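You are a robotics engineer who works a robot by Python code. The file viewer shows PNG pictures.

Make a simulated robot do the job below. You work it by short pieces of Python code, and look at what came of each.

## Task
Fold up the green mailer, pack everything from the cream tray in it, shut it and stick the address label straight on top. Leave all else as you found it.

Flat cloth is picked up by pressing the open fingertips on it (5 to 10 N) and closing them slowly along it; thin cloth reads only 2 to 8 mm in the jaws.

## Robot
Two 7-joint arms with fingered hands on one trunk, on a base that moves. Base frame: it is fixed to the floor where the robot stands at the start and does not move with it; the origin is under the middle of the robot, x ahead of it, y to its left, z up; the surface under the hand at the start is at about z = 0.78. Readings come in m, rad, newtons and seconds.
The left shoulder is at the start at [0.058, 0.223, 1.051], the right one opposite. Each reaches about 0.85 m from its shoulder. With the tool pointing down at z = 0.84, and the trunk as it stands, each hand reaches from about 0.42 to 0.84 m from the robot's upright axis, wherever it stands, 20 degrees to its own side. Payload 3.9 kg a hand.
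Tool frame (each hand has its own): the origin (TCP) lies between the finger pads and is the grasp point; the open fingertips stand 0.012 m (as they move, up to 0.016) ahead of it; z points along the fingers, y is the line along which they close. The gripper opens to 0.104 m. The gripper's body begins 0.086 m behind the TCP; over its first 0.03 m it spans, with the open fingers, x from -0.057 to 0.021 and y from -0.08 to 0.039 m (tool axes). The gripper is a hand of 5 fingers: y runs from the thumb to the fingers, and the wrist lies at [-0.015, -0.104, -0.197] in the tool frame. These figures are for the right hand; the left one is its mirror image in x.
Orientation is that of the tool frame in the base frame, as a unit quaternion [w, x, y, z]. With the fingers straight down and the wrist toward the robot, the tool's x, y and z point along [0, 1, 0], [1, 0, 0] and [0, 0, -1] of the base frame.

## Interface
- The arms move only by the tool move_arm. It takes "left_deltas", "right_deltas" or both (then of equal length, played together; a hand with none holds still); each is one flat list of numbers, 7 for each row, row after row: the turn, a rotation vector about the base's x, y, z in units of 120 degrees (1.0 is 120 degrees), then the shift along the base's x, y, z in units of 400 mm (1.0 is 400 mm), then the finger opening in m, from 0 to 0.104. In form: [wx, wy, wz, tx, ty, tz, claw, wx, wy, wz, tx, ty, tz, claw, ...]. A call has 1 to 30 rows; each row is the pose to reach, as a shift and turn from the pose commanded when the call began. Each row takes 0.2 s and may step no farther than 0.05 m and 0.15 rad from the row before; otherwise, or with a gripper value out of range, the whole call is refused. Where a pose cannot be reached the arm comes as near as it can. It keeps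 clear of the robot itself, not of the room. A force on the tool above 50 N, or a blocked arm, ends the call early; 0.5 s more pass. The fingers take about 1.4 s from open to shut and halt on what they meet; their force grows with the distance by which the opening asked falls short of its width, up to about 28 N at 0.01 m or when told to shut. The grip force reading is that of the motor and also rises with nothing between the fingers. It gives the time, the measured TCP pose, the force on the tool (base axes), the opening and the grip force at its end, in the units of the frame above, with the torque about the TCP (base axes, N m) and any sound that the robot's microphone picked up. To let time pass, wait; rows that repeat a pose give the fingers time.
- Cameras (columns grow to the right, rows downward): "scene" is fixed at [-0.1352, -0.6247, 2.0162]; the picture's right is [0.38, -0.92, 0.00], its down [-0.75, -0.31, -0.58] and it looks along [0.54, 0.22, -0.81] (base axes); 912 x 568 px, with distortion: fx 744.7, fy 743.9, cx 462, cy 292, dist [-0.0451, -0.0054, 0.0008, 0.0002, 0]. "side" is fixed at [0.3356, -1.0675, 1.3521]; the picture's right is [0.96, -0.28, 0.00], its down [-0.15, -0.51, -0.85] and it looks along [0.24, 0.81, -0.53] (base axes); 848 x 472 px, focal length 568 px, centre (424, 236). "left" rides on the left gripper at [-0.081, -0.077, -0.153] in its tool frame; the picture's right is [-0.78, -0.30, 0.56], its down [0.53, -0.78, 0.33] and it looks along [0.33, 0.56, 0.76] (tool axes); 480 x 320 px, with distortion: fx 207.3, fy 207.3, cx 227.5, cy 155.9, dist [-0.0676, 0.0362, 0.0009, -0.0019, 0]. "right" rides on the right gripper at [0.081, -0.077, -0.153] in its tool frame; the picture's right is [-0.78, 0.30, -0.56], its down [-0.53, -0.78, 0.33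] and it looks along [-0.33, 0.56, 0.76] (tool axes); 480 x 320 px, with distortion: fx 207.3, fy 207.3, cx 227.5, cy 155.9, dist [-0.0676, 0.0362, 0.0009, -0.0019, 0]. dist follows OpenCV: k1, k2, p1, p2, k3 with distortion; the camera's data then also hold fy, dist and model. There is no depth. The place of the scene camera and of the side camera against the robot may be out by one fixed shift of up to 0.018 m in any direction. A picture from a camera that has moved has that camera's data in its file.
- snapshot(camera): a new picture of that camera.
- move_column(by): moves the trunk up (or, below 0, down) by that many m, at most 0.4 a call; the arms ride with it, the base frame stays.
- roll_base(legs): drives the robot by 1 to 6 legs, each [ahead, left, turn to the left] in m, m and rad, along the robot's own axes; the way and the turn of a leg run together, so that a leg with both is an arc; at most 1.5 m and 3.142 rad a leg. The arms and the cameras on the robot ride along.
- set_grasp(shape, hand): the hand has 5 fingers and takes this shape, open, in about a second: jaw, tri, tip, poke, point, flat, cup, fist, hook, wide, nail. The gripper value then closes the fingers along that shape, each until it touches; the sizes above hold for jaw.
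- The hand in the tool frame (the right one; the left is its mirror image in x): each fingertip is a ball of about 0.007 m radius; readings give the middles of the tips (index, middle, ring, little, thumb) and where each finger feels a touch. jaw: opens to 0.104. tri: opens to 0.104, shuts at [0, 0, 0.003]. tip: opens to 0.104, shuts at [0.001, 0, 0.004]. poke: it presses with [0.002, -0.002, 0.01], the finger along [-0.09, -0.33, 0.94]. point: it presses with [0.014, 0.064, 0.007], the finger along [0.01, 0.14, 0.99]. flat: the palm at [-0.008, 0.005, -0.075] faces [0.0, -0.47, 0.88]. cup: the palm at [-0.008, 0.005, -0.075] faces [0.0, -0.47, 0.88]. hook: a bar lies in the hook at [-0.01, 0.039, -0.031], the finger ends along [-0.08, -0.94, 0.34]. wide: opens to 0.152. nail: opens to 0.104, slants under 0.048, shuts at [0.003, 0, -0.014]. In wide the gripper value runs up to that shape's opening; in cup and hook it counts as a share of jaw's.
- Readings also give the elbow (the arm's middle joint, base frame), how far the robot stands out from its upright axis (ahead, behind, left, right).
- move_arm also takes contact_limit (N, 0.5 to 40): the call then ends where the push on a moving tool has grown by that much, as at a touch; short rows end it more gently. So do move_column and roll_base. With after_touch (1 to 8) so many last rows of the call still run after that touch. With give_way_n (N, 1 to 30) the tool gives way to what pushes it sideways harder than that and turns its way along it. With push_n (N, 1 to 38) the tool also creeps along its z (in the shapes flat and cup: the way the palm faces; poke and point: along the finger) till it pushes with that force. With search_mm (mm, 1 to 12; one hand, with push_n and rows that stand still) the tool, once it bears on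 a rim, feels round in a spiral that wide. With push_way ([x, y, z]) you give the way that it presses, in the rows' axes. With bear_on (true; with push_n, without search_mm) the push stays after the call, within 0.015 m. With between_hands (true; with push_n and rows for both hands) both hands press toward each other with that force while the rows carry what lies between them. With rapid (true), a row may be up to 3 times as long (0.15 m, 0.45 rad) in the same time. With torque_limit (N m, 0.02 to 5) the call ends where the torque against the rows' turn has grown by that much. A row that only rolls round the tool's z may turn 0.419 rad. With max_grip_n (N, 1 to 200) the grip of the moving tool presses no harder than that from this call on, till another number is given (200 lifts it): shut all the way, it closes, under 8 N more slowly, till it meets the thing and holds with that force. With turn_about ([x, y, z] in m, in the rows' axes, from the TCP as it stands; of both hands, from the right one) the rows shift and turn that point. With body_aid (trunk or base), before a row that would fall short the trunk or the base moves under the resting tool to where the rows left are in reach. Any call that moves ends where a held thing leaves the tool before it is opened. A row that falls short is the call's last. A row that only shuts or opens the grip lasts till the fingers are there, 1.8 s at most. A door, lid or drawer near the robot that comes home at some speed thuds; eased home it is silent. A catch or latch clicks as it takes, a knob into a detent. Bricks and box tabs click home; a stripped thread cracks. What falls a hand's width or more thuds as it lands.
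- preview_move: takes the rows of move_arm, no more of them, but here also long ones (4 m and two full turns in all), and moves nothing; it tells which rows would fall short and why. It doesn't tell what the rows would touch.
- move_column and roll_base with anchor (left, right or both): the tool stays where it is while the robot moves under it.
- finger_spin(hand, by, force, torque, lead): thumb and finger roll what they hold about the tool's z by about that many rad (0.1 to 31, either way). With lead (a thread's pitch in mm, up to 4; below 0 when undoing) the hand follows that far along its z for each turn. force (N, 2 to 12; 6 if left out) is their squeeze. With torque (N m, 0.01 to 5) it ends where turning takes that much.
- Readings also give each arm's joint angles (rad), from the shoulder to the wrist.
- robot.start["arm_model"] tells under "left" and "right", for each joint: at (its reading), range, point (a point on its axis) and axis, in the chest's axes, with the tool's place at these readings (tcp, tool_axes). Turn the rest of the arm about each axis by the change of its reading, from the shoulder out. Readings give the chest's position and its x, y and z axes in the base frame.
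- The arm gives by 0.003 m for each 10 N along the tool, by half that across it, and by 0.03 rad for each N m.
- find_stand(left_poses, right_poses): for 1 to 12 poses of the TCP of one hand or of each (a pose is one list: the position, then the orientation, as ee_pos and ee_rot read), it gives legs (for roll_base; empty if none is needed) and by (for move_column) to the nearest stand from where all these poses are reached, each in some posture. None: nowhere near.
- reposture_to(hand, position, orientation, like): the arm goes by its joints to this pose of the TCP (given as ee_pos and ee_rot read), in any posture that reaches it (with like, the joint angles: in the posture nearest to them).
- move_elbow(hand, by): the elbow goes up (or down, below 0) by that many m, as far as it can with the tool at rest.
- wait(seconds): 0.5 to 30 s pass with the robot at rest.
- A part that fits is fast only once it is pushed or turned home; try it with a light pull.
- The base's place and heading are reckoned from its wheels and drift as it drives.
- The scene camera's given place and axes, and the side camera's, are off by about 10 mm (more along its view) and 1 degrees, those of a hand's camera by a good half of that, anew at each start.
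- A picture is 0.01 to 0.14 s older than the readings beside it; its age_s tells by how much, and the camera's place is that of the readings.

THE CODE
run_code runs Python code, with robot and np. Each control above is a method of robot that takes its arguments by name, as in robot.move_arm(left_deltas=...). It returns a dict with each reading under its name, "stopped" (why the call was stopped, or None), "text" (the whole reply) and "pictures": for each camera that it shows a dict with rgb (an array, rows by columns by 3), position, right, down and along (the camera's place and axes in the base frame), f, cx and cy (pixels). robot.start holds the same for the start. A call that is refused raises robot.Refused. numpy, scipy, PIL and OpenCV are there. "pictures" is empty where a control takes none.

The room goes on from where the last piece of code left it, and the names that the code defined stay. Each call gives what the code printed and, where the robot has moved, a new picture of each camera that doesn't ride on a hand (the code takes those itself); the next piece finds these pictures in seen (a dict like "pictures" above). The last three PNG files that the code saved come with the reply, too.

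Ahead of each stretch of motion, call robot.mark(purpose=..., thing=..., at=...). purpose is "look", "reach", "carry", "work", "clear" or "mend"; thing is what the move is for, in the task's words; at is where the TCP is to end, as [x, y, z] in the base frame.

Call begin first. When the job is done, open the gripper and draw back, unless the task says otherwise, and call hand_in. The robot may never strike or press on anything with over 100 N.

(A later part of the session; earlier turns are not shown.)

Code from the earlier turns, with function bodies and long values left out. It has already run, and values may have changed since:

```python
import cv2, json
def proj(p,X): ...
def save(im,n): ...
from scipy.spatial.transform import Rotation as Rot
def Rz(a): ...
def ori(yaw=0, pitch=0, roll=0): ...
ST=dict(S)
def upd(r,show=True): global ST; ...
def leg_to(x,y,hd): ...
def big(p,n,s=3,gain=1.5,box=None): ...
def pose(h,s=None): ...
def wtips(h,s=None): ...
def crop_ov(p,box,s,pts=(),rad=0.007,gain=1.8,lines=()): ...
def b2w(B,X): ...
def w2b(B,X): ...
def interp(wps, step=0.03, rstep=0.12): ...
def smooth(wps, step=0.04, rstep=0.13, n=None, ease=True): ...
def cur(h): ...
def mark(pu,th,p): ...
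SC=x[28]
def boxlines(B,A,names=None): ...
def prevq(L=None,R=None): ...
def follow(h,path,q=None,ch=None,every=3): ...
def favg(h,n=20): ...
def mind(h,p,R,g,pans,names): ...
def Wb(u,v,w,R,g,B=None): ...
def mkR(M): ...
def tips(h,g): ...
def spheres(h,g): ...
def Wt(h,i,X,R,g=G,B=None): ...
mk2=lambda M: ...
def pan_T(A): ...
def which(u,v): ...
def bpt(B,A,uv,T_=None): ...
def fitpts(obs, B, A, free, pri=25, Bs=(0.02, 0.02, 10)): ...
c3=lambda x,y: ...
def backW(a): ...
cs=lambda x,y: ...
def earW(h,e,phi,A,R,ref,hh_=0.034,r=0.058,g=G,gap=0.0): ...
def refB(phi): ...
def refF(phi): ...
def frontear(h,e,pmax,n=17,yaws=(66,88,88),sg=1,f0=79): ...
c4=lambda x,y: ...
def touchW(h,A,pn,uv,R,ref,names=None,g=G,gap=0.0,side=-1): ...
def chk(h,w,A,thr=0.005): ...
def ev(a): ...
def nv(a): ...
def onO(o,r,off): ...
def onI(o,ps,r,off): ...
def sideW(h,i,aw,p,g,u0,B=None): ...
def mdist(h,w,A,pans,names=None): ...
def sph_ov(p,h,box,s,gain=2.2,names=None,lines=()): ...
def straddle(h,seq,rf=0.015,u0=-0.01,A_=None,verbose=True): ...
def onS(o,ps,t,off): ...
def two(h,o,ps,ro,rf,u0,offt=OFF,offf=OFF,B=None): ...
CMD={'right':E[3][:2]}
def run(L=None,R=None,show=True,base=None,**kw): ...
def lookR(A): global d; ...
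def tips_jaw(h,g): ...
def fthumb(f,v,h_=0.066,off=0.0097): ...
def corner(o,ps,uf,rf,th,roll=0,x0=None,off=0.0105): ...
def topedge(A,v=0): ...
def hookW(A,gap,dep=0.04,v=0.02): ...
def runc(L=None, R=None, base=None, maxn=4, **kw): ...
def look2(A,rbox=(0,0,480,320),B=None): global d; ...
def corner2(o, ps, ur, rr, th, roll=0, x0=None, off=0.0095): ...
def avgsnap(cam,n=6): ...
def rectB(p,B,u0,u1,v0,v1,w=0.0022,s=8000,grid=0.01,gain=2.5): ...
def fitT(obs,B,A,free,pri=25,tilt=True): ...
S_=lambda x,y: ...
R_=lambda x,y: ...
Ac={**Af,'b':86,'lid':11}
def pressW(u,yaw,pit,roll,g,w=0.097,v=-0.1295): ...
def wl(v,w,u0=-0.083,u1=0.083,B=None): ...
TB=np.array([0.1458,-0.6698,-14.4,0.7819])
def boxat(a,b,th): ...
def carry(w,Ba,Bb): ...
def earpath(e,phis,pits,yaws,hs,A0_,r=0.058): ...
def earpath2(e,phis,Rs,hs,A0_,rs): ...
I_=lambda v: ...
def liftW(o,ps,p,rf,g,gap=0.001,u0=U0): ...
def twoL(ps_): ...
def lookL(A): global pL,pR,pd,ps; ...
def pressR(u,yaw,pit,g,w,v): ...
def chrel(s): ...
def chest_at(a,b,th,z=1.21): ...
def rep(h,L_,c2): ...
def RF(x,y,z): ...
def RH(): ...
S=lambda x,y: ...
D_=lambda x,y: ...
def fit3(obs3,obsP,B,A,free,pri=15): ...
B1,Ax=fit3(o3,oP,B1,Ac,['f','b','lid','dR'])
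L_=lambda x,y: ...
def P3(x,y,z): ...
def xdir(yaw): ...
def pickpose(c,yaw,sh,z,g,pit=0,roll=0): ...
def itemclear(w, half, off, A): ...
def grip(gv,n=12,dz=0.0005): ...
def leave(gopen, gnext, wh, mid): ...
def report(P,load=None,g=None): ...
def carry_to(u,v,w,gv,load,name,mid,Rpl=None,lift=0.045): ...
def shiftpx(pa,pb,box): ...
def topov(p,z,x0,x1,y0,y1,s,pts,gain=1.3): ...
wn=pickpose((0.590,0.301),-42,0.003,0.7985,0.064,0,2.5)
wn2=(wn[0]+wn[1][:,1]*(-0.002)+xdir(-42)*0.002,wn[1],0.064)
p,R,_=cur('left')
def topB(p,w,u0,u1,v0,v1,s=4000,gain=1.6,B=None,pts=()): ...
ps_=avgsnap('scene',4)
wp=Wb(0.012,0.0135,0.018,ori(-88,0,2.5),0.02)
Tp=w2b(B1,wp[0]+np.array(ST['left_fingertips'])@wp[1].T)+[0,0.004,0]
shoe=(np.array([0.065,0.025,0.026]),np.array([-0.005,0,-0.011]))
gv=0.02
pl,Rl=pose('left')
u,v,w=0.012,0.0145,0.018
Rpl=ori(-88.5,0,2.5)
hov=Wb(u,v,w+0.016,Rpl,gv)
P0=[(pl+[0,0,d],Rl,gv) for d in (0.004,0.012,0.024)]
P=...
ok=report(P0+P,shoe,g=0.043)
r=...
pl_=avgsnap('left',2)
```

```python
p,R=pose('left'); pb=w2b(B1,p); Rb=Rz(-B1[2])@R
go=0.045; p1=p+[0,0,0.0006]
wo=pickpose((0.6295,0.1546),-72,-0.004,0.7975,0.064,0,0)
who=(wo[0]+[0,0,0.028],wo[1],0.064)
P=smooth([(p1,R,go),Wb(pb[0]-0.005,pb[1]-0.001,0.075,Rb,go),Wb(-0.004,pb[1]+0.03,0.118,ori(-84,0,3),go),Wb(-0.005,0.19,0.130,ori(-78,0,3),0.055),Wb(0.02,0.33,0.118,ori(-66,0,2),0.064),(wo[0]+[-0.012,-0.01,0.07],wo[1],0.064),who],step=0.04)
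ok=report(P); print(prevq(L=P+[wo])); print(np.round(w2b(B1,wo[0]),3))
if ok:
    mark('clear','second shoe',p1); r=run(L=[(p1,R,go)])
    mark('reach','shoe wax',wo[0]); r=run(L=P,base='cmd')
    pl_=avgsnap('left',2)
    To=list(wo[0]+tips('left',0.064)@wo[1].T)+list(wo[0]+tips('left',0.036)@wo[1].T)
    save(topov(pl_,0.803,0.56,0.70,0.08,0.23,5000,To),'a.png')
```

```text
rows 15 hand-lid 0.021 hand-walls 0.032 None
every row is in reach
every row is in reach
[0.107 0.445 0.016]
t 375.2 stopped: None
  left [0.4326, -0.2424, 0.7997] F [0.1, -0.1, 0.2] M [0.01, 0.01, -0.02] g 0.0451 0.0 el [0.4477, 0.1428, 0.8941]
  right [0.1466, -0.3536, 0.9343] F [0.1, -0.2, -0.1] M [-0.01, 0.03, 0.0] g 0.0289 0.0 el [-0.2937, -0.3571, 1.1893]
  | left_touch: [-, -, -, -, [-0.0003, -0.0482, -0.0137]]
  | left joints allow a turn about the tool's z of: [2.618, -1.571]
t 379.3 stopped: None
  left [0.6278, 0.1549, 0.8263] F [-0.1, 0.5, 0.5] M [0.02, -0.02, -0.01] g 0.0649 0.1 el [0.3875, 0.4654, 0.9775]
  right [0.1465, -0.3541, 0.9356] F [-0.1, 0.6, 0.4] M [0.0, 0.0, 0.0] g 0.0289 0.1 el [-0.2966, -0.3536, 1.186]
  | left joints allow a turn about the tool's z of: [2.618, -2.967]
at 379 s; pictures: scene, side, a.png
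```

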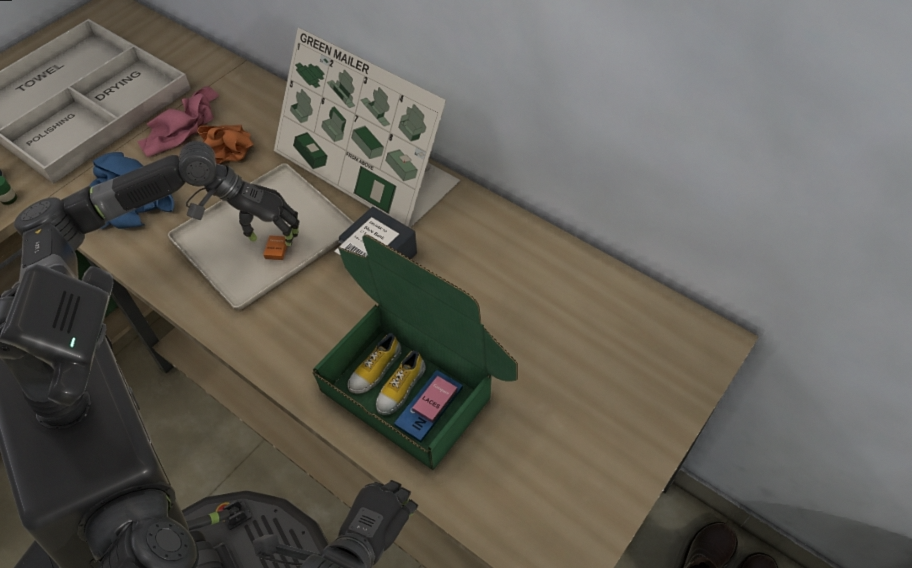

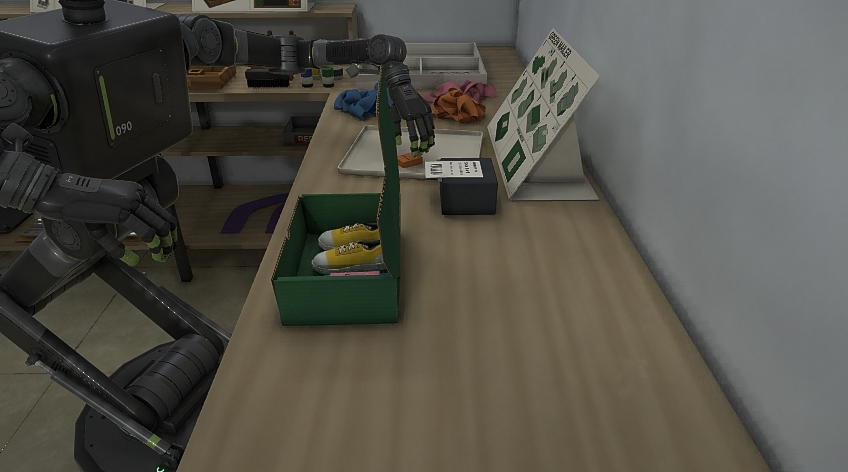

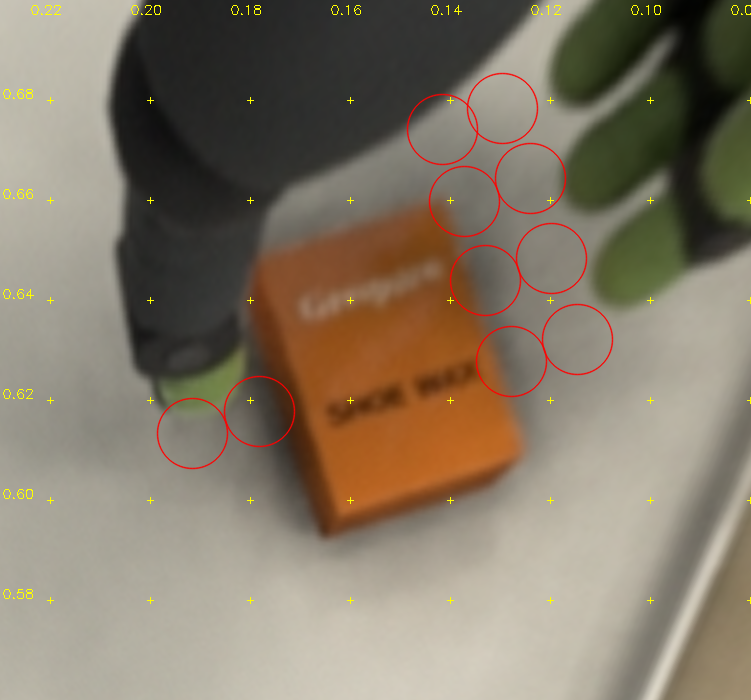

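```python
wo2=pickpose((0.6285,0.1525),-72.5,-0.004,0.7972,0.064,0,0)
r=run(L=[(wo2[0]+[0,0,0.016],wo2[1],0.064),(wo2[0]+[0,0,0.006],wo2[1],0.064)],base='cmd')
if not r['stopped']: r=run(L=[(wo2[0]+[0,0,0.003],wo2[1],0.064),wo2],base='cmd',contact_limit=3)
r=grip(0.02,10,dz=0.0)
wax=(np.array([0.027,0.021,0.009]),np.array([0.004,0,0.004]))
gv=0.02; pl,Rl=pose('left'); u,v,w=0.010,-0.058,0.028+(pl[2]-0.785)
Rpl=ori(-88,0,1); hov=Wb(u,v,w+0.014,Rpl,gv)
P=smooth([(pl,Rl,gv),(pl+[-0.004,-0.002,0.04],Rl,gv),Wb(0.05,0.39,0.11,ori(-66,0,2),gv),Wb(0.0,0.28,0.130,ori(-76,0,4),gv),Wb(-0.005,0.16,0.130,ori(-85,0,4),gv),Wb(-0.003,v+0.04,0.12,ori(-86,0,4),gv),Wb(u-0.005,v+0.002,0.088,ori(-88,0,2.5),gv),hov],step=0.036,rstep=0.11)
ok=report(P,wax,g=0.041); print(w, ST['left_grip_width'])
if ok and 0.030<ST['left_grip_width']<0.045:
    mark('carry','shoe wax',b2w(B1,[u,v,w])); r=run(L=P)
    if not r['stopped']: r=run(L=interp([hov,Wb(u,v,w-0.006,Rpl,gv)],step=0.007),base='cmd',contact_limit=3)
print(np.round(w2b(B1,pose('left')[0]),4))
pl_=avgsnap('left',2); big(pl_,'a.png',2.5,1.4)
```

```text
t 380.1 stopped: None
  left [0.6247, 0.151, 0.8038] F [0.6, -0.9, -0.1] M [-0.01, 0.03, 0.03] g 0.0649 0.1 el [0.3835, 0.4571, 0.9672]
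  right [0.1464, -0.3541, 0.9357] F [0.2, 0.2, 0.0] M [0.0, 0.02, -0.04] g 0.0289 0.1 el [-0.2966, -0.3536, 1.186]
  | left joints allow a turn about the tool's z of: [2.618, -2.967]
t 381.1 stopped: None
  left [0.6242, 0.1511, 0.7984] F [0.3, -1.0, 0.1] M [-0.02, 0.01, 0.02] g 0.0649 0.1 el [0.3854, 0.4597, 0.9645]
  right [0.1464, -0.3541, 0.9356] F [0.2, -0.6, -0.3] M [0.0, 0.02, 0.0] g 0.0289 0.1 el [-0.2966, -0.3536, 1.186]
  | left joints allow a turn about the tool's z of: [2.618, -3.142]
t 382.6 stopped: None
  left [0.6244, 0.1513, 0.7984] F [0.0, -0.7, 0.1] M [0.0, -0.01, 0.02] g 0.0325 9.8 el [0.3854, 0.4597, 0.9645]
  right [0.1464, -0.3541, 0.9356] F [-0.2, -0.5, 0.7] M [0.0, 0.06, 0.01] g 0.0289 0.2 el [-0.2966, -0.3536, 1.186]
  | left_touch: [[-0.0059, 0.0179, 0.0047], [0.0101, 0.0171, 0.0036], [0.0265, 0.0155, 0.0002], -, [0.0, -0.0221, 0.0031]]
  | left joints allow a turn about the tool's z of: [2.618, -3.142]
rows 18 hand-lid 0.014 hand-walls 0.016 (30, 'oL')
every row is in reach
0.041399999999999965 0.0325
t 386.7 stopped: None
  left [0.4158, -0.3173, 0.8375] F [-0.2, -0.3, 0.5] M [0.01, -0.02, 0.0] g 0.0311 10.5 el [0.4392, 0.0714, 0.9286]
  right [0.1467, -0.353, 0.9351] F [-0.3, 0.5, -0.5] M [0.01, 0.02, 0.0] g 0.0289 0.1 el [-0.2927, -0.3547, 1.1842]
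  | left_touch: [[-0.0058, 0.0182, 0.0038], [0.0099, 0.0176, 0.0042], [0.0268, 0.0161, -0.0003], -, [0.0014, -0.0224, 0.0033]]
  | left joints allow a turn about the tool's z of: [1.222, -1.745]
t 388.2 stopped: stopped in row 3 (left hand): the force on the tool changed by as much as was asked; the commanded pose now lies on the row's line, as far along as the tool got
  left [0.4142, -0.316, 0.8226] F [-0.3, 0.4, 1.6] M [0.01, 0.0, -0.01] g 0.0316 10.4 el [0.4368, 0.0715, 0.9245]
  right [0.1467, -0.3532, 0.935] F [0.5, -0.7, 0.1] M [0.01, 0.0, 0.0] g 0.0289 0.1 el [-0.2952, -0.3561, 1.1842]
  | left_touch: [[-0.006, 0.0177, 0.0038], [0.0112, 0.0164, 0.0041], [0.0288, 0.0149, 0.0003], -, [0.0014, -0.0232, 0.0027]]
  | left joints allow a turn about the tool's z of: [1.222, -2.443]
  | stopped in row 3 (left hand): the force on the tool changed by as much as was asked; the commanded pose now lies on the row's line, as far along as the tool got
[ 0.0103 -0.0603  0.0407]
at 388 s; pictures: scene, side, a.png
```

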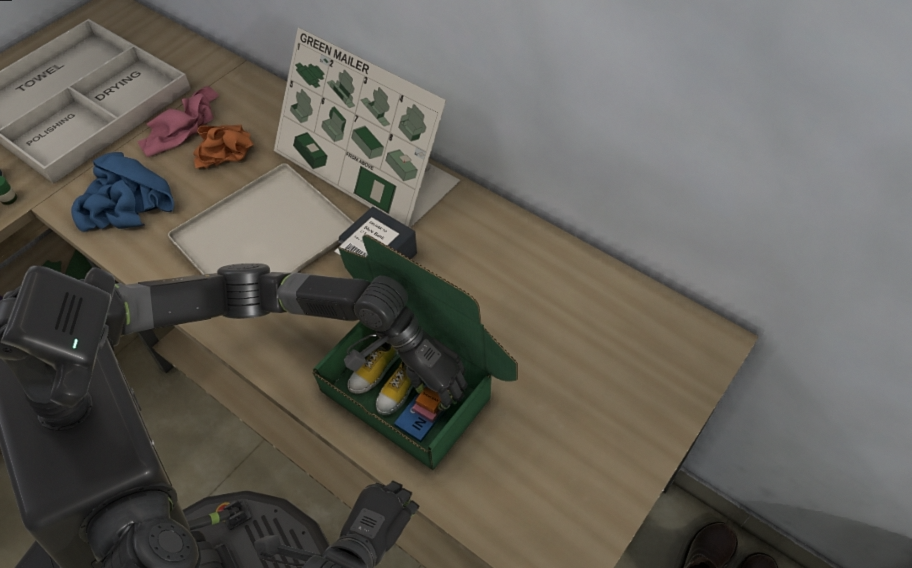

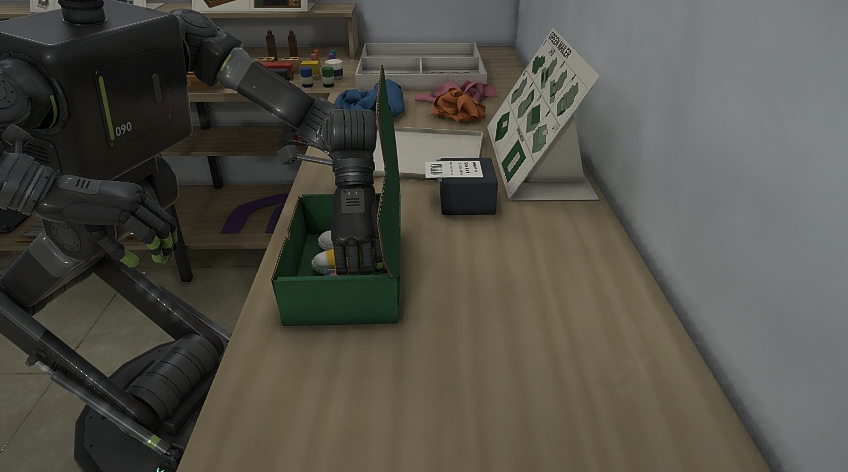

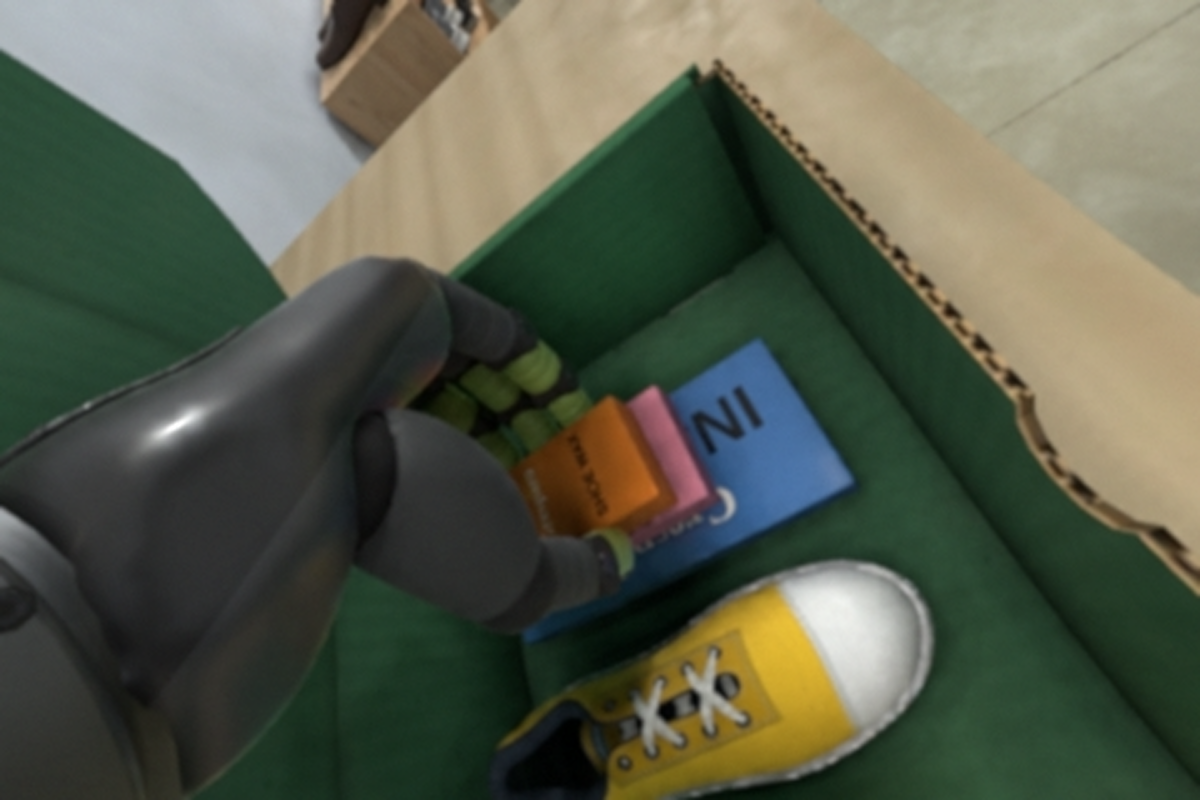

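```python
def Ry(a): return Rot.from_euler('y',a,degrees=True).as_matrix()
def lidframe(A):
    T=pan_T(A)['lid']; H=(T@[.171,0,.001,1])[:3]*SC; d=T[:3,0]; n=T[:3,2]; return H,d,n
def flapW(h,phi,g=None,A=None,B=None,r=0.05,s=0.108,off=0.009,yawin=0):
    A=Ac if A is None else A; sg=1 if h=='left' else -1; H,d,n=lidframe(A); vv=np.array([0,sg,0.]); a=np.radians(phi)
    c=H+d*s+vv*0.1235*SC+r*(vv*np.cos(a)+n*np.sin(a))+off*(vv*np.sin(a)-n*np.cos(a))
    y=-n; z=-vv; R=np.stack([np.cross(y,z),y,z],1)
    if g is None: g=max(0.0,(c-H)@n+0.009-0.015)
    return Wb(*(c-R@tips_jaw(h,g)[4]),R,g,B)
def tuckpt(A,r,off=0,v=0):
    T=pan_T(A)['tuck']; return (T@[.341,0,.001,1])[:3]*SC+T[:3,0]*r-T[:3,2]*off+[0,v,0]
def strW(h,A,pit,g,r=0.05,off=0.009,v=0.0,B=None):
    R=ori(0,pit,0); return Wb(*(tuckpt(A,r,off,v)-R@tips_jaw(h,g)[4]),R,g,B)
def elev(e,A): return {**A,'lid':180-e-A['b']}
print(lidframe(Ac))
Lk=[('top',Wb(*tuckpt(Ac,0.05,0,-0.01),ori(0,12,0),0.03)),('f0',flapW('left',-15,0.05)),('f90',flapW('left',90,0.05)),('f163',flapW('left',163,r=0.04)),('lab',(b2w(TB,[0.31,0.733,0.074]),Rz(TB[2])@ori(0,60,0),0.03)),('lay',Wb(-0.045,0,0.10,ori(0,58,0),0.0))]
Rk=[('f0',flapW('right',-15,0.05)),('f90',flapW('right',90,0.05)),('f163',flapW('right',163,r=0.04)),('t0',strW('right',{**Ac,'tuck':-15},-10,0.055)),('t104',strW('right',{**Ac,'tuck':104},-18,0.048)),('e25',strW('right',elev(25,{**Ac,'tuck':104}),42,0.048)),('shut',Wb(-0.06,0,0.10,ori(0,25,0),0.03))]
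for k,w_ in Lk+Rk: print(k,np.round(w2b(B1,w_[0]),3))
q0=np.array([1.2,0.6,-0.8,1.6,1.0,-0.8,0.0])
for st in [(-0.305,0.50,-5,1.15),(-0.305,0.50,-5,1.087),(-0.305,0.50,-5,1.21),(-0.305,0.47,0,1.15),(-0.34,0.49,0,1.15)]:
    print(st); c2=chest_at(*st); rep('left',Lk,c2); rep('right',Rk,c2)
```

```text
(array([0.09224531, 0.        , 0.08362215]), array([-0.09261181,  0.        ,  0.99570229]), array([-0.99570229,  0.        , -0.09261181]))
top [ 0.069 -0.01   0.301]
f0 [0.137 0.171 0.196]
f90 [0.065 0.134 0.19 ]
f163 [0.077 0.09  0.191]
lab [0.153 0.261 0.074]
lay [-0.045 -0.     0.1  ]
f0 [ 0.137 -0.171  0.196]
f90 [ 0.065 -0.134  0.19 ]
f163 [ 0.077 -0.09   0.191]
t0 [0.129 0.    0.296]
t104 [ 0.058 -0.     0.236]
e25 [-0.057  0.     0.131]
shut [-0.06  0.    0.1 ]
(-0.305, 0.5, -5, 1.15)
   left top:0.000/0.45/q4=1.7/q6=-1.6  f0:0.000/0.78/q4=1.4/q6=-0.9  f90:0.000/0.75/q4=1.8/q6=-0.7  f163:0.000/0.77/q4=1.7/q6=-0.6  lab:0.000/0.54/q4=1.7/q6=-0.1  lay:0.000/0.53/q4=2.0/q6=-1.1
   right f0:0.000/0.69/q4=1.1/q6=-1.1  f90:0.000/0.73/q4=1.5/q6=-1.0  f163:0.000/0.70/q4=1.5/q6=-0.9  t0:0.000/0.50/q4=1.1/q6=-1.5  t104:0.000/0.52/q4=1.4/q6=-1.5  e25:0.000/0.24/q4=2.3/q6=-1.2  shut:0.000/0.26/q4=2.2/q6=-1.5
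(-0.305, 0.5, -5, 1.087)
   left top:0.000/0.45/q4=1.7/q6=-1.6  f0:0.000/0.88/q4=1.6/q6=-0.9  f90:0.000/0.57/q4=1.9/q6=-0.6  f163:0.000/0.59/q4=1.9/q6=-0.5  lab:0.000/0.58/q4=1.9/q6=-0.4  lay:0.000/0.34/q4=2.2/q6=-1.2
   right f0:0.000/0.76/q4=1.3/q6=-1.1  f90:0.000/0.83/q4=1.7/q6=-0.9  f163:0.000/0.81/q4=1.7/q6=-0.8  t0:0.000/0.46/q4=1.0/q6=-1.5  t104:0.000/0.47/q4=1.4/q6=-1.5  e25:0.000/0.10/q4=2.4/q6=-1.4  shut:0.000/0.14/q4=2.4/q6=-1.7
(-0.305, 0.5, -5, 1.21)
   left top:0.000/0.41/q4=1.7/q6=-1.6  f0:0.000/0.69/q4=1.2/q6=-1.0  f90:0.000/0.70/q4=1.6/q6=-0.9  f163:0.000/0.68/q4=1.5/q6=-0.7  lab:0.000/0.43/q4=1.5/q6=0.1  lay:0.000/0.54/q4=1.8/q6=-1.1
   right f0:0.000/0.62/q4=0.8/q6=-1.2  f90:0.000/0.65/q4=1.3/q6=-1.1  f163:0.000/0.61/q4=1.3/q6=-1.0  t0:0.000/0.49/q4=1.0/q6=-1.4  t104:0.000/0.56/q4=1.3/q6=-1.5  e25:0.000/0.40/q4=2.1/q6=-1.1  shut:0.000/0.41/q4=2.1/q6=-1.3
(-0.305, 0.47, 0, 1.15)
   left top:0.000/0.48/q4=1.7/q6=-1.5  f0:0.000/0.74/q4=1.3/q6=-1.0  f90:0.000/0.79/q4=1.7/q6=-0.9  f163:0.000/0.77/q4=1.6/q6=-0.7  lab:0.000/0.59/q4=1.6/q6=-0.1  lay:0.000/0.50/q4=2.0/q6=-1.1
   right f0:0.000/0.73/q4=1.2/q6=-1.1  f90:0.000/0.77/q4=1.6/q6=-0.9  f163:0.000/0.75/q4=1.6/q6=-0.8  t0:0.000/0.51/q4=1.1/q6=-1.5  t104:0.000/0.51/q4=1.4/q6=-1.5  e25:0.000/0.26/q4=2.3/q6=-1.3  shut:0.000/0.28/q4=2.2/q6=-1.5
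(-0.34, 0.49, 0, 1.15)
   left top:0.000/0.49/q4=1.6/q6=-1.5  f0:0.000/0.69/q4=1.1/q6=-1.0  f90:0.000/0.74/q4=1.5/q6=-0.8  f163:0.000/0.71/q4=1.5/q6=-0.7  lab:0.000/0.52/q4=1.5/q6=-0.0  lay:0.000/0.51/q4=1.9/q6=-1.1
   right f0:0.000/0.71/q4=1.0/q6=-1.1  f90:0.000/0.75/q4=1.4/q6=-1.0  f163:0.000/0.71/q4=1.4/q6=-0.9  t0:0.000/0.51/q4=0.9/q6=-1.5  t104:0.000/0.51/q4=1.3/q6=-1.5  e25:0.000/0.29/q4=2.2/q6=-1.3  shut:0.000/0.32/q4=2.2/q6=-1.5
at 388 s; pictures: none, as the robot has not moved
```

```python
stand=(-0.32,0.49,-3); pS=b2w(TB,[stand[0],stand[1],0]); hS=TB[2]+stand[2]
leg=leg_to(pS[0],pS[1],np.radians(hS)); print(leg)
x0,y0,h0=ST['robot x, y, heading']; Fa=np.array([x0,y0,np.degrees(h0),0]); Fb=np.array([pS[0],pS[1],hS,0.0])
def Fat(t):
    a,l,ph=leg; ph_=ph*t; M=np.array([[np.sin(ph_),-(1-np.cos(ph_))],[1-np.cos(ph_),np.sin(ph_)]])/ph
    d=Rz(Fa[2])[:2,:2]@M@np.array([a,l]); return np.array([x0+d[0],y0+d[1],Fa[2]+np.degrees(ph_),0])
postL=Wb(-0.01,0.0,0.27,ori(-10,15,0),0.03); postR=Wb(-0.08,-0.30,0.17,ori(0,15,35),0.05)
preL=carry(postL,Fb,Fa); preR=carry(postR,Fb,Fa)
print(np.round(w2b(B1,preL[0]),3),np.round(w2b(B1,preR[0]),3),np.round(w2b(B1,pose('right')[0]),3))
allp=['lid','tuck','dL','dR','f','oL','oR','b']
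for t in (0,0.25,0.5,0.75,1): print(t,round(mdist('left',carry(preL,Fa,Fat(t)),Ac,allp),3),round(mdist('right',carry(preR,Fa,Fat(t)),Ac,allp),3))
p,R=pose('left'); pb=w2b(B1,p); Rb=Rz(-B1[2])@R; go=0.044; p1=p+[0,0,0.0006]
PL=smooth([(p1,R,go),Wb(pb[0]-0.005,pb[1],0.08,Rb,go),Wb(-0.012,pb[1]+0.012,0.125,ori(-84,0,3),go),Wb(-0.035,0.0,0.20,ori(-65,6,3),0.04),preL],step=0.04)
PR=smooth([cur('right'),preR],n=len(PL))
print(len(PL),len(PR),[round(mdist('left',w_,Ac,allp+['iR']),3) for w_ in PL])
print(prevq(L=PL,R=PR))
follow('left',PL,every=4); follow('right',PR,every=4)
```

```text
[0.014432118793966983, -0.19337750724534172, 0.29631271015298666]
[-0.011  0.055  0.27 ] [-0.166 -0.211  0.17 ] [-0.241 -0.159  0.153]
0 0.027 0.128
0.25 0.031 0.138
0.5 0.033 0.148
0.75 0.034 0.158
1 0.033 0.149
11 11 [np.float64(0.014), np.float64(0.025), np.float64(0.035), np.float64(0.043), np.float64(0.048), np.float64(0.049), np.float64(0.047), np.float64(0.043), np.float64(0.039), np.float64(0.033), np.float64(0.027)]
every row is in reach
0 [ 1.22  0.1  -0.95  1.42  1.03 -1.34 -0.14] 0.0 0.0 [-0.13  0.52  0.16]
4 [ 1.41  0.25 -0.96  1.89  0.95 -1.57  0.53] 0.0 0.0 [-0.1   0.56  0.22]
8 [ 1.67  0.34 -1.08  2.07  0.9  -1.79  1.15] 0.0 0.0 [-0.09  0.58  0.3 ]
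10 [ 1.79  0.37 -1.19  2.06  0.91 -1.82  1.36] 0.0 0.0 [-0.09  0.59  0.33]
0 [ 0.85  2.   -0.83  2.49  1.81 -0.36 -0.02] 0.0 0.0 [-0.71 -0.11  0.4 ]
4 [ 0.83  1.93 -0.83  2.39  1.77 -0.33  0.26] 0.0 0.0 [-0.69 -0.12  0.38]
8 [ 0.77  1.87 -0.79  2.31  1.63 -0.29  0.66] 0.0 0.0 [-0.68 -0.13  0.37]
10 [ 0.75  1.84 -0.77  2.28  1.54 -0.29  0.85] 0.0 0.0 [-0.67 -0.14  0.36]
at 388 s; pictures: scene, side
```

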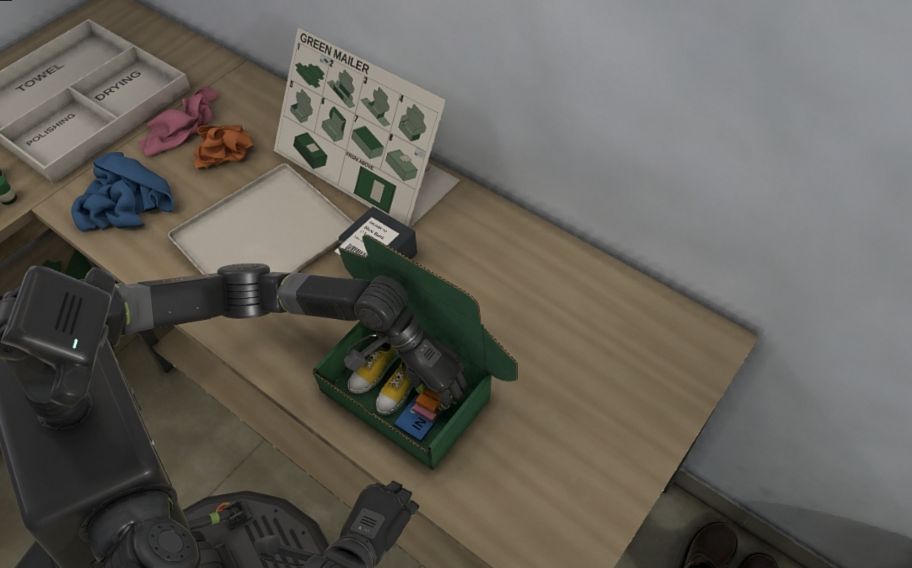

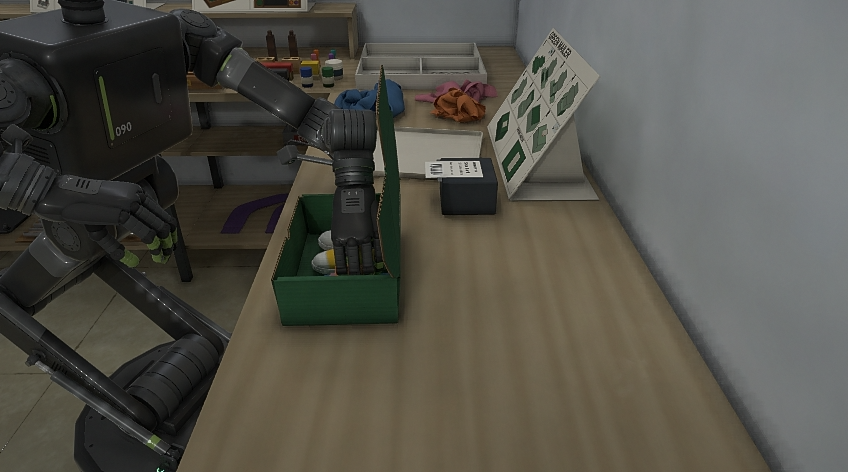

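```python
postL=Wb(-0.02,0.0,0.27,ori(-10,15,0),0.03); preL=carry(postL,Fb,Fa)
PL=smooth([(p1,R,go),Wb(pb[0]-0.005,pb[1],0.08,Rb,go),Wb(-0.012,pb[1]+0.012,0.125,ori(-84,0,3),go),Wb(-0.035,0.0,0.20,ori(-65,6,3),0.04),preL],step=0.04)
PR=smooth([cur('right'),preR],n=len(PL))
pv=prevq(L=PL,R=PR); print(pv)
if 'every row' in pv:
    mark('clear','shoe wax',preL[0]); r=run(L=[(p1,R,go)])
    r=run(L=PL,R=PR,base=('left',))
    ps_a=avgsnap('scene',4); pd_a=avgsnap('side',4)
    if not r['stopped']:
        mark('reach','mailer lid',postL[0]+[0,0,0.06])
        r=upd(robot.roll_base(legs=[leg]))
        if not r['stopped']: r=upd(robot.move_column(by=0.06))
    CMD['left']=CMD['right']=None
    print(ST['robot x, y, heading'],ST['chest position'])
```

```text
every row is in reach
t 390.2 stopped: None
  left [0.4149, -0.314, 0.8245] F [-0.3, -0.4, -0.6] M [-0.02, -0.04, -0.01] g 0.0431 0.0 el [0.4376, 0.0725, 0.9238]
  right [0.1467, -0.3532, 0.9351] F [-0.6, 0.3, -0.2] M [0.02, 0.0, 0.02] g 0.0289 0.0 el [-0.2952, -0.3561, 1.1842]
  | left joints allow a turn about the tool's z of: [1.222, -1.745]
t 393.7 stopped: None
  left [0.4119, -0.194, 1.0516] F [-0.2, 0.8, -0.5] M [-0.02, 0.02, 0.0] g 0.0301 0.1 el [0.5001, 0.1205, 1.0982]
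  right [0.206, -0.4224, 0.9517] F [0.9, -0.1, 0.3] M [-0.01, -0.01, 0.0] g 0.0486 0.1 el [-0.2613, -0.3909, 1.1764]
  | left joints allow a turn about the tool's z of: [4.014, -2.269]
  | right joints allow a turn about the tool's z of: [0.0, 0.0]
t 395.8 stopped: None
  left [0.3996, -0.2425, 1.0521] F [0.8, -0.1, -0.2] M [-0.01, -0.02, -0.02] g 0.0301 0.1 el [0.3916, 0.0821, 1.0976]
  right [0.2706, -0.5225, 0.951] F [-0.2, 0.2, -0.1] M [0.0, -0.02, -0.03] g 0.0486 0.1 el [-0.1869, -0.6317, 1.1765]
t 397.2 stopped: None
  left [0.3995, -0.2414, 1.1116] F [-0.1, 0.4, 1.1] M [-0.02, -0.01, 0.02] g 0.0301 0.1 el [0.3696, 0.0573, 1.1014]
  right [0.2697, -0.5221, 1.0103] F [-0.1, -0.3, 0.0] M [-0.01, 0.01, 0.01] g 0.0486 0.1 el [-0.1932, -0.6372, 1.2065]
[-0.048, -0.111, -0.3] [-0.0571, -0.1122, 1.1458]
at 397 s; pictures: scene, side
```

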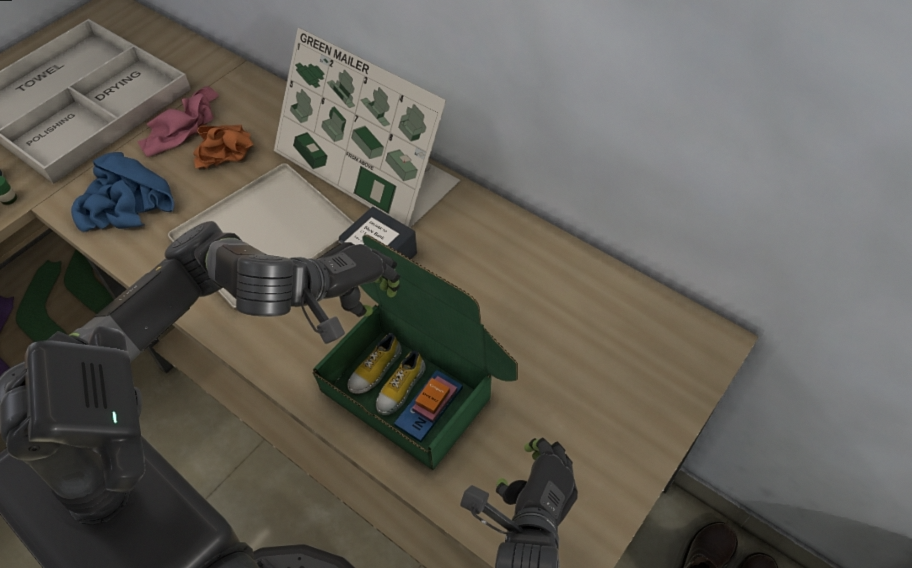

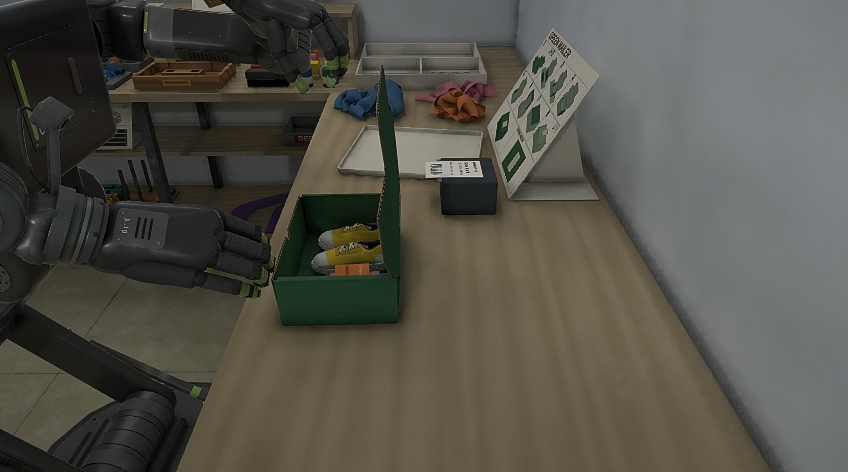

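```python
S={c:avgsnap(c,4) for c in ('scene','side','left','right')}
nms=['f','b','lid','tuck','dL','dR','oL','oR','sL','sR']
tp=list(wtips('left'))+list(wtips('right'))
a=crop_ov(S['left'],(0,0,480,320),2.5,lines=boxlines(B1,Ac,nms),gain=1.5); b=crop_ov(S['right'],(0,0,480,320),2.5,lines=boxlines(B1,Ac,nms),gain=1.5)
save(a,'a.png'); save(b,'b.png')
c=crop_ov(S['scene'],(300,220,590,530),3.2,tp,lines=boxlines(B1,Ac,nms),gain=1.8); d=crop_ov(S['side'],(220,30,420,340),3.2,tp,lines=boxlines(B1,Ac,nms),gain=1.8)
save(np.hstack([c,d]),'c.png')
```

```text
at 397 s; pictures: a.png, b.png, c.png
```

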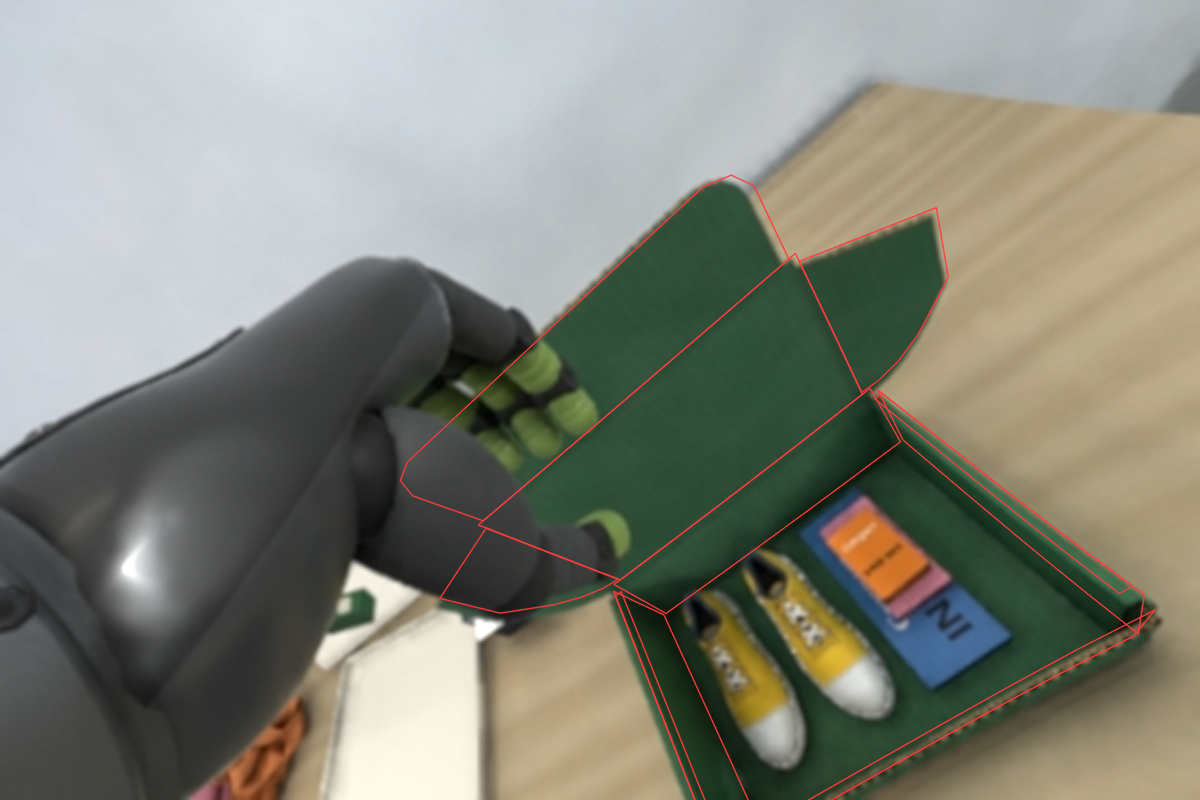

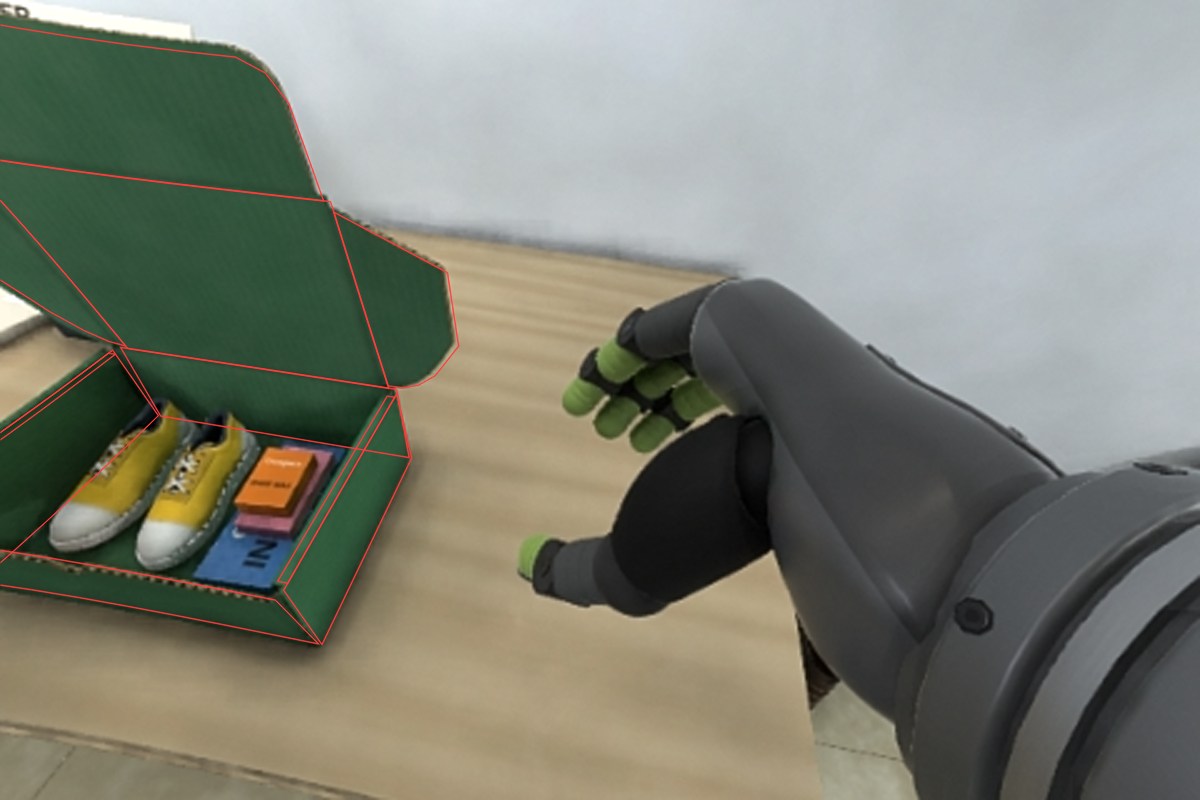

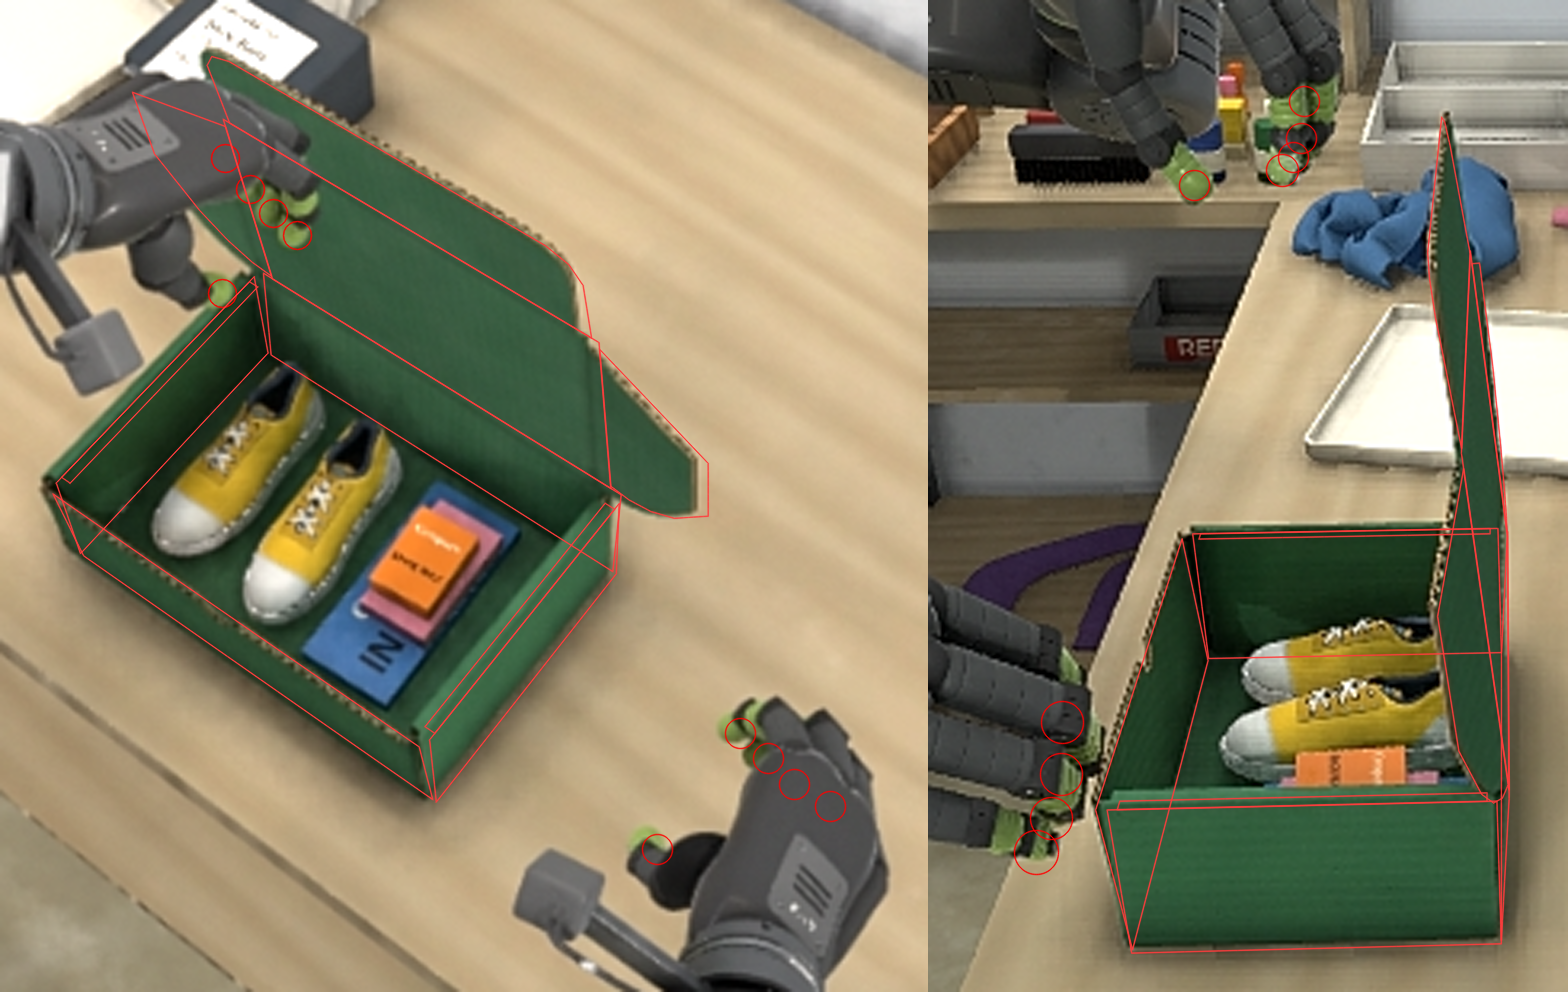

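```python
B1=np.r_[b2w(B1,[-0.001,0.0035,0])[:2],B1[2],B1[3]]; print(B1)
Ac={**Ac,'dR':7,'tuck':3.5}
topL=Wb(*tuckpt(Ac,0.050,0,-0.012),ori(0,9,0),0.036)
PL=smooth([cur('left'),Wb(0.012,-0.006,0.352,ori(-5,13,0),0.04),Wb(0.052,-0.011,0.358,ori(-1,10,0),0.04),Wb(0.065,-0.012,0.338,ori(0,9,0),0.04),topL],step=0.025)
f0=flapW('right',-14,0.052); f0b=w2b(B1,f0[0]); Rside=Rz(-B1[2])@f0[1]
PR=smooth([cur('right'),Wb(0.03,-0.275,0.21,ori(0,8,70),0.052),Wb(0.118,-0.24,0.198,Rside,0.052),Wb(f0b[0],-0.20,f0b[2],Rside,0.052),f0],step=0.035)
n=max(len(PL),len(PR)); PL=smooth([cur('left'),Wb(0.012,-0.006,0.352,ori(-5,13,0),0.04),Wb(0.052,-0.011,0.358,ori(-1,10,0),0.04),Wb(0.065,-0.012,0.338,ori(0,9,0),0.04),topL],n=n)
print(len(PL),len(PR)); print([round(float(mdist('left',w_,Ac,allp)),3) for w_ in PL]); print([round(float(mdist('right',w_,Ac,allp)),3) for w_ in PR])
print(prevq(L=PL,R=PR))
def sweep(h,A=None,phi0=-14,phi1=163,r0=0.052,r1=0.040,g0=0.052,n=20):
    P=[]
    for ph in np.linspace(phi0,phi1,n+1)[1:]:
        r_=float(np.interp(ph,[100,phi1],[r0,r1])); w_=flapW(h,ph,None,A,r=r_)
        g_=g0 if ph<95 else min(g0,w_[2]+0.002)
        P.append(flapW(h,ph,g_,A,r=r_))
    return P
SW=sweep('right')
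for w_,ph in zip(SW,np.linspace(-14,163,21)[1:]): print(round(ph),np.round(w2b(B1,w_[0]),3),round(w_[2],4),chk('right',w_,{**Ac,'dR':max(7,ph)},0.003)[:3])
print(prevq(L=PL,R=PR+SW))
q=follow('right',PR+SW,every=5); q=follow('left',PL,every=5)
```

```text
[  0.41809637  -0.25128503 -13.47920615   0.7819    ]
11 11
[0.045, 0.039, 0.032, 0.026, 0.023, 0.026, 0.025, 0.019, 0.017, 0.017, 0.017]
[0.138, 0.124, 0.107, 0.09, 0.075, 0.065, 0.054, 0.038, 0.026, 0.02, 0.014]
every row is in reach
-5 [ 0.13  -0.176  0.196] 0.052 []
4 [ 0.122 -0.177  0.195] 0.052 [(1, 'dR', 'th')]
13 [ 0.114 -0.178  0.194] 0.052 [(0, 'dR', 'th'), (1, 'dR', 'thT')]
21 [ 0.106 -0.177  0.193] 0.052 [(1, 'dR', 'thT'), (2, 'dR', 'th')]
30 [ 0.098 -0.174  0.193] 0.052 [(1, 'dR', 'thT'), (2, 'dR', 'th')]
39 [ 0.09  -0.171  0.192] 0.052 [(1, 'dR', 'thT')]
48 [ 0.084 -0.166  0.191] 0.052 [(1, 'dR', 'thT')]
57 [ 0.078 -0.161  0.191] 0.052 [(1, 'dR', 'thT')]
66 [ 0.073 -0.155  0.19 ] 0.052 [(1, 'dR', 'thT')]
74 [ 0.069 -0.148  0.19 ] 0.052 [(1, 'dR', 'thT')]
83 [ 0.066 -0.14   0.19 ] 0.052 [(1, 'dR', 'thT')]
92 [ 0.064 -0.132  0.189] 0.052 [(1, 'dR', 'thT')]
101 [ 0.062 -0.124  0.189] 0.0486 [(1, 'dR', 'thT'), (3, 'lid', 'ixT'), (3, 'lid', 'miT')]
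110 [ 0.063 -0.116  0.189] 0.0462 [(1, 'dR', 'thT'), (3, 'lid', 'ixT'), (3, 'lid', 'miT')]
119 [ 0.065 -0.11   0.19 ] 0.0428 [(1, 'dR', 'thT'), (3, 'lid', 'ixT'), (3, 'lid', 'miT')]
128 [ 0.067 -0.104  0.19 ] 0.0385 [(1, 'dR', 'thT'), (3, 'lid', 'ixT'), (3, 'lid', 'miT')]
136 [ 0.07  -0.099  0.19 ] 0.0336 [(1, 'dR', 'thT'), (3, 'lid', 'ixT'), (3, 'lid', 'miT')]
145 [ 0.072 -0.095  0.19 ] 0.0281 [(1, 'dR', 'thT'), (3, 'lid', 'ixT'), (3, 'lid', 'miT')]
154 [ 0.075 -0.092  0.19 ] 0.0223 [(1, 'dR', 'thT'), (3, 'lid', 'ixT'), (3, 'lid', 'miT')]
163 [ 0.078 -0.09   0.191] 0.0163 [(1, 'dR', 'thT'), (3, 'lid', 'ixT'), (3, 'lid', 'miT')]
every row is in reach
0 [ 0.53  1.71 -0.62  2.15  1.74 -0.31  0.67] 0.0 0.0 [-0.52 -0.35  0.4 ]
5 [ 0.62  1.   -0.48  1.52  2.24 -0.72  0.19] 0.0 0.0 [-0.4  -0.3   0.21]
10 [ 0.79  0.45 -0.33  1.05  2.1  -0.96  0.03] 0.0 0.0 [-0.3  -0.16  0.15]
15 [ 0.63  0.45 -0.19  1.26  1.99 -0.97  0.14] 0.0 0.0 [-0.34 -0.16  0.12]
20 [ 0.52  0.41 -0.13  1.44  1.88 -0.94  0.23] 0.0 0.0 [-0.37 -0.15  0.1 ]
25 [ 0.49  0.34 -0.15  1.5   1.78 -0.89  0.29] 0.0 0.0 [-0.37 -0.13  0.09]
30 [ 0.53  0.29 -0.16  1.47  1.72 -0.88  0.29] 0.0 0.0 [-0.36 -0.11  0.09]
0 [ 1.53  0.26 -0.98  1.99  0.72 -1.97  1.16] 0.0 0.0 [-0.2   0.49  0.34]
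5 [ 1.8   0.25 -1.23  1.64  0.93 -1.76  1.26] 0.0 0.0 [-0.2   0.48  0.42]
10 [ 1.81  0.28 -1.43  1.62  0.96 -1.6   1.36] 0.0 0.0 [-0.2   0.49  0.42]
at 397 s; pictures: scene, side
```

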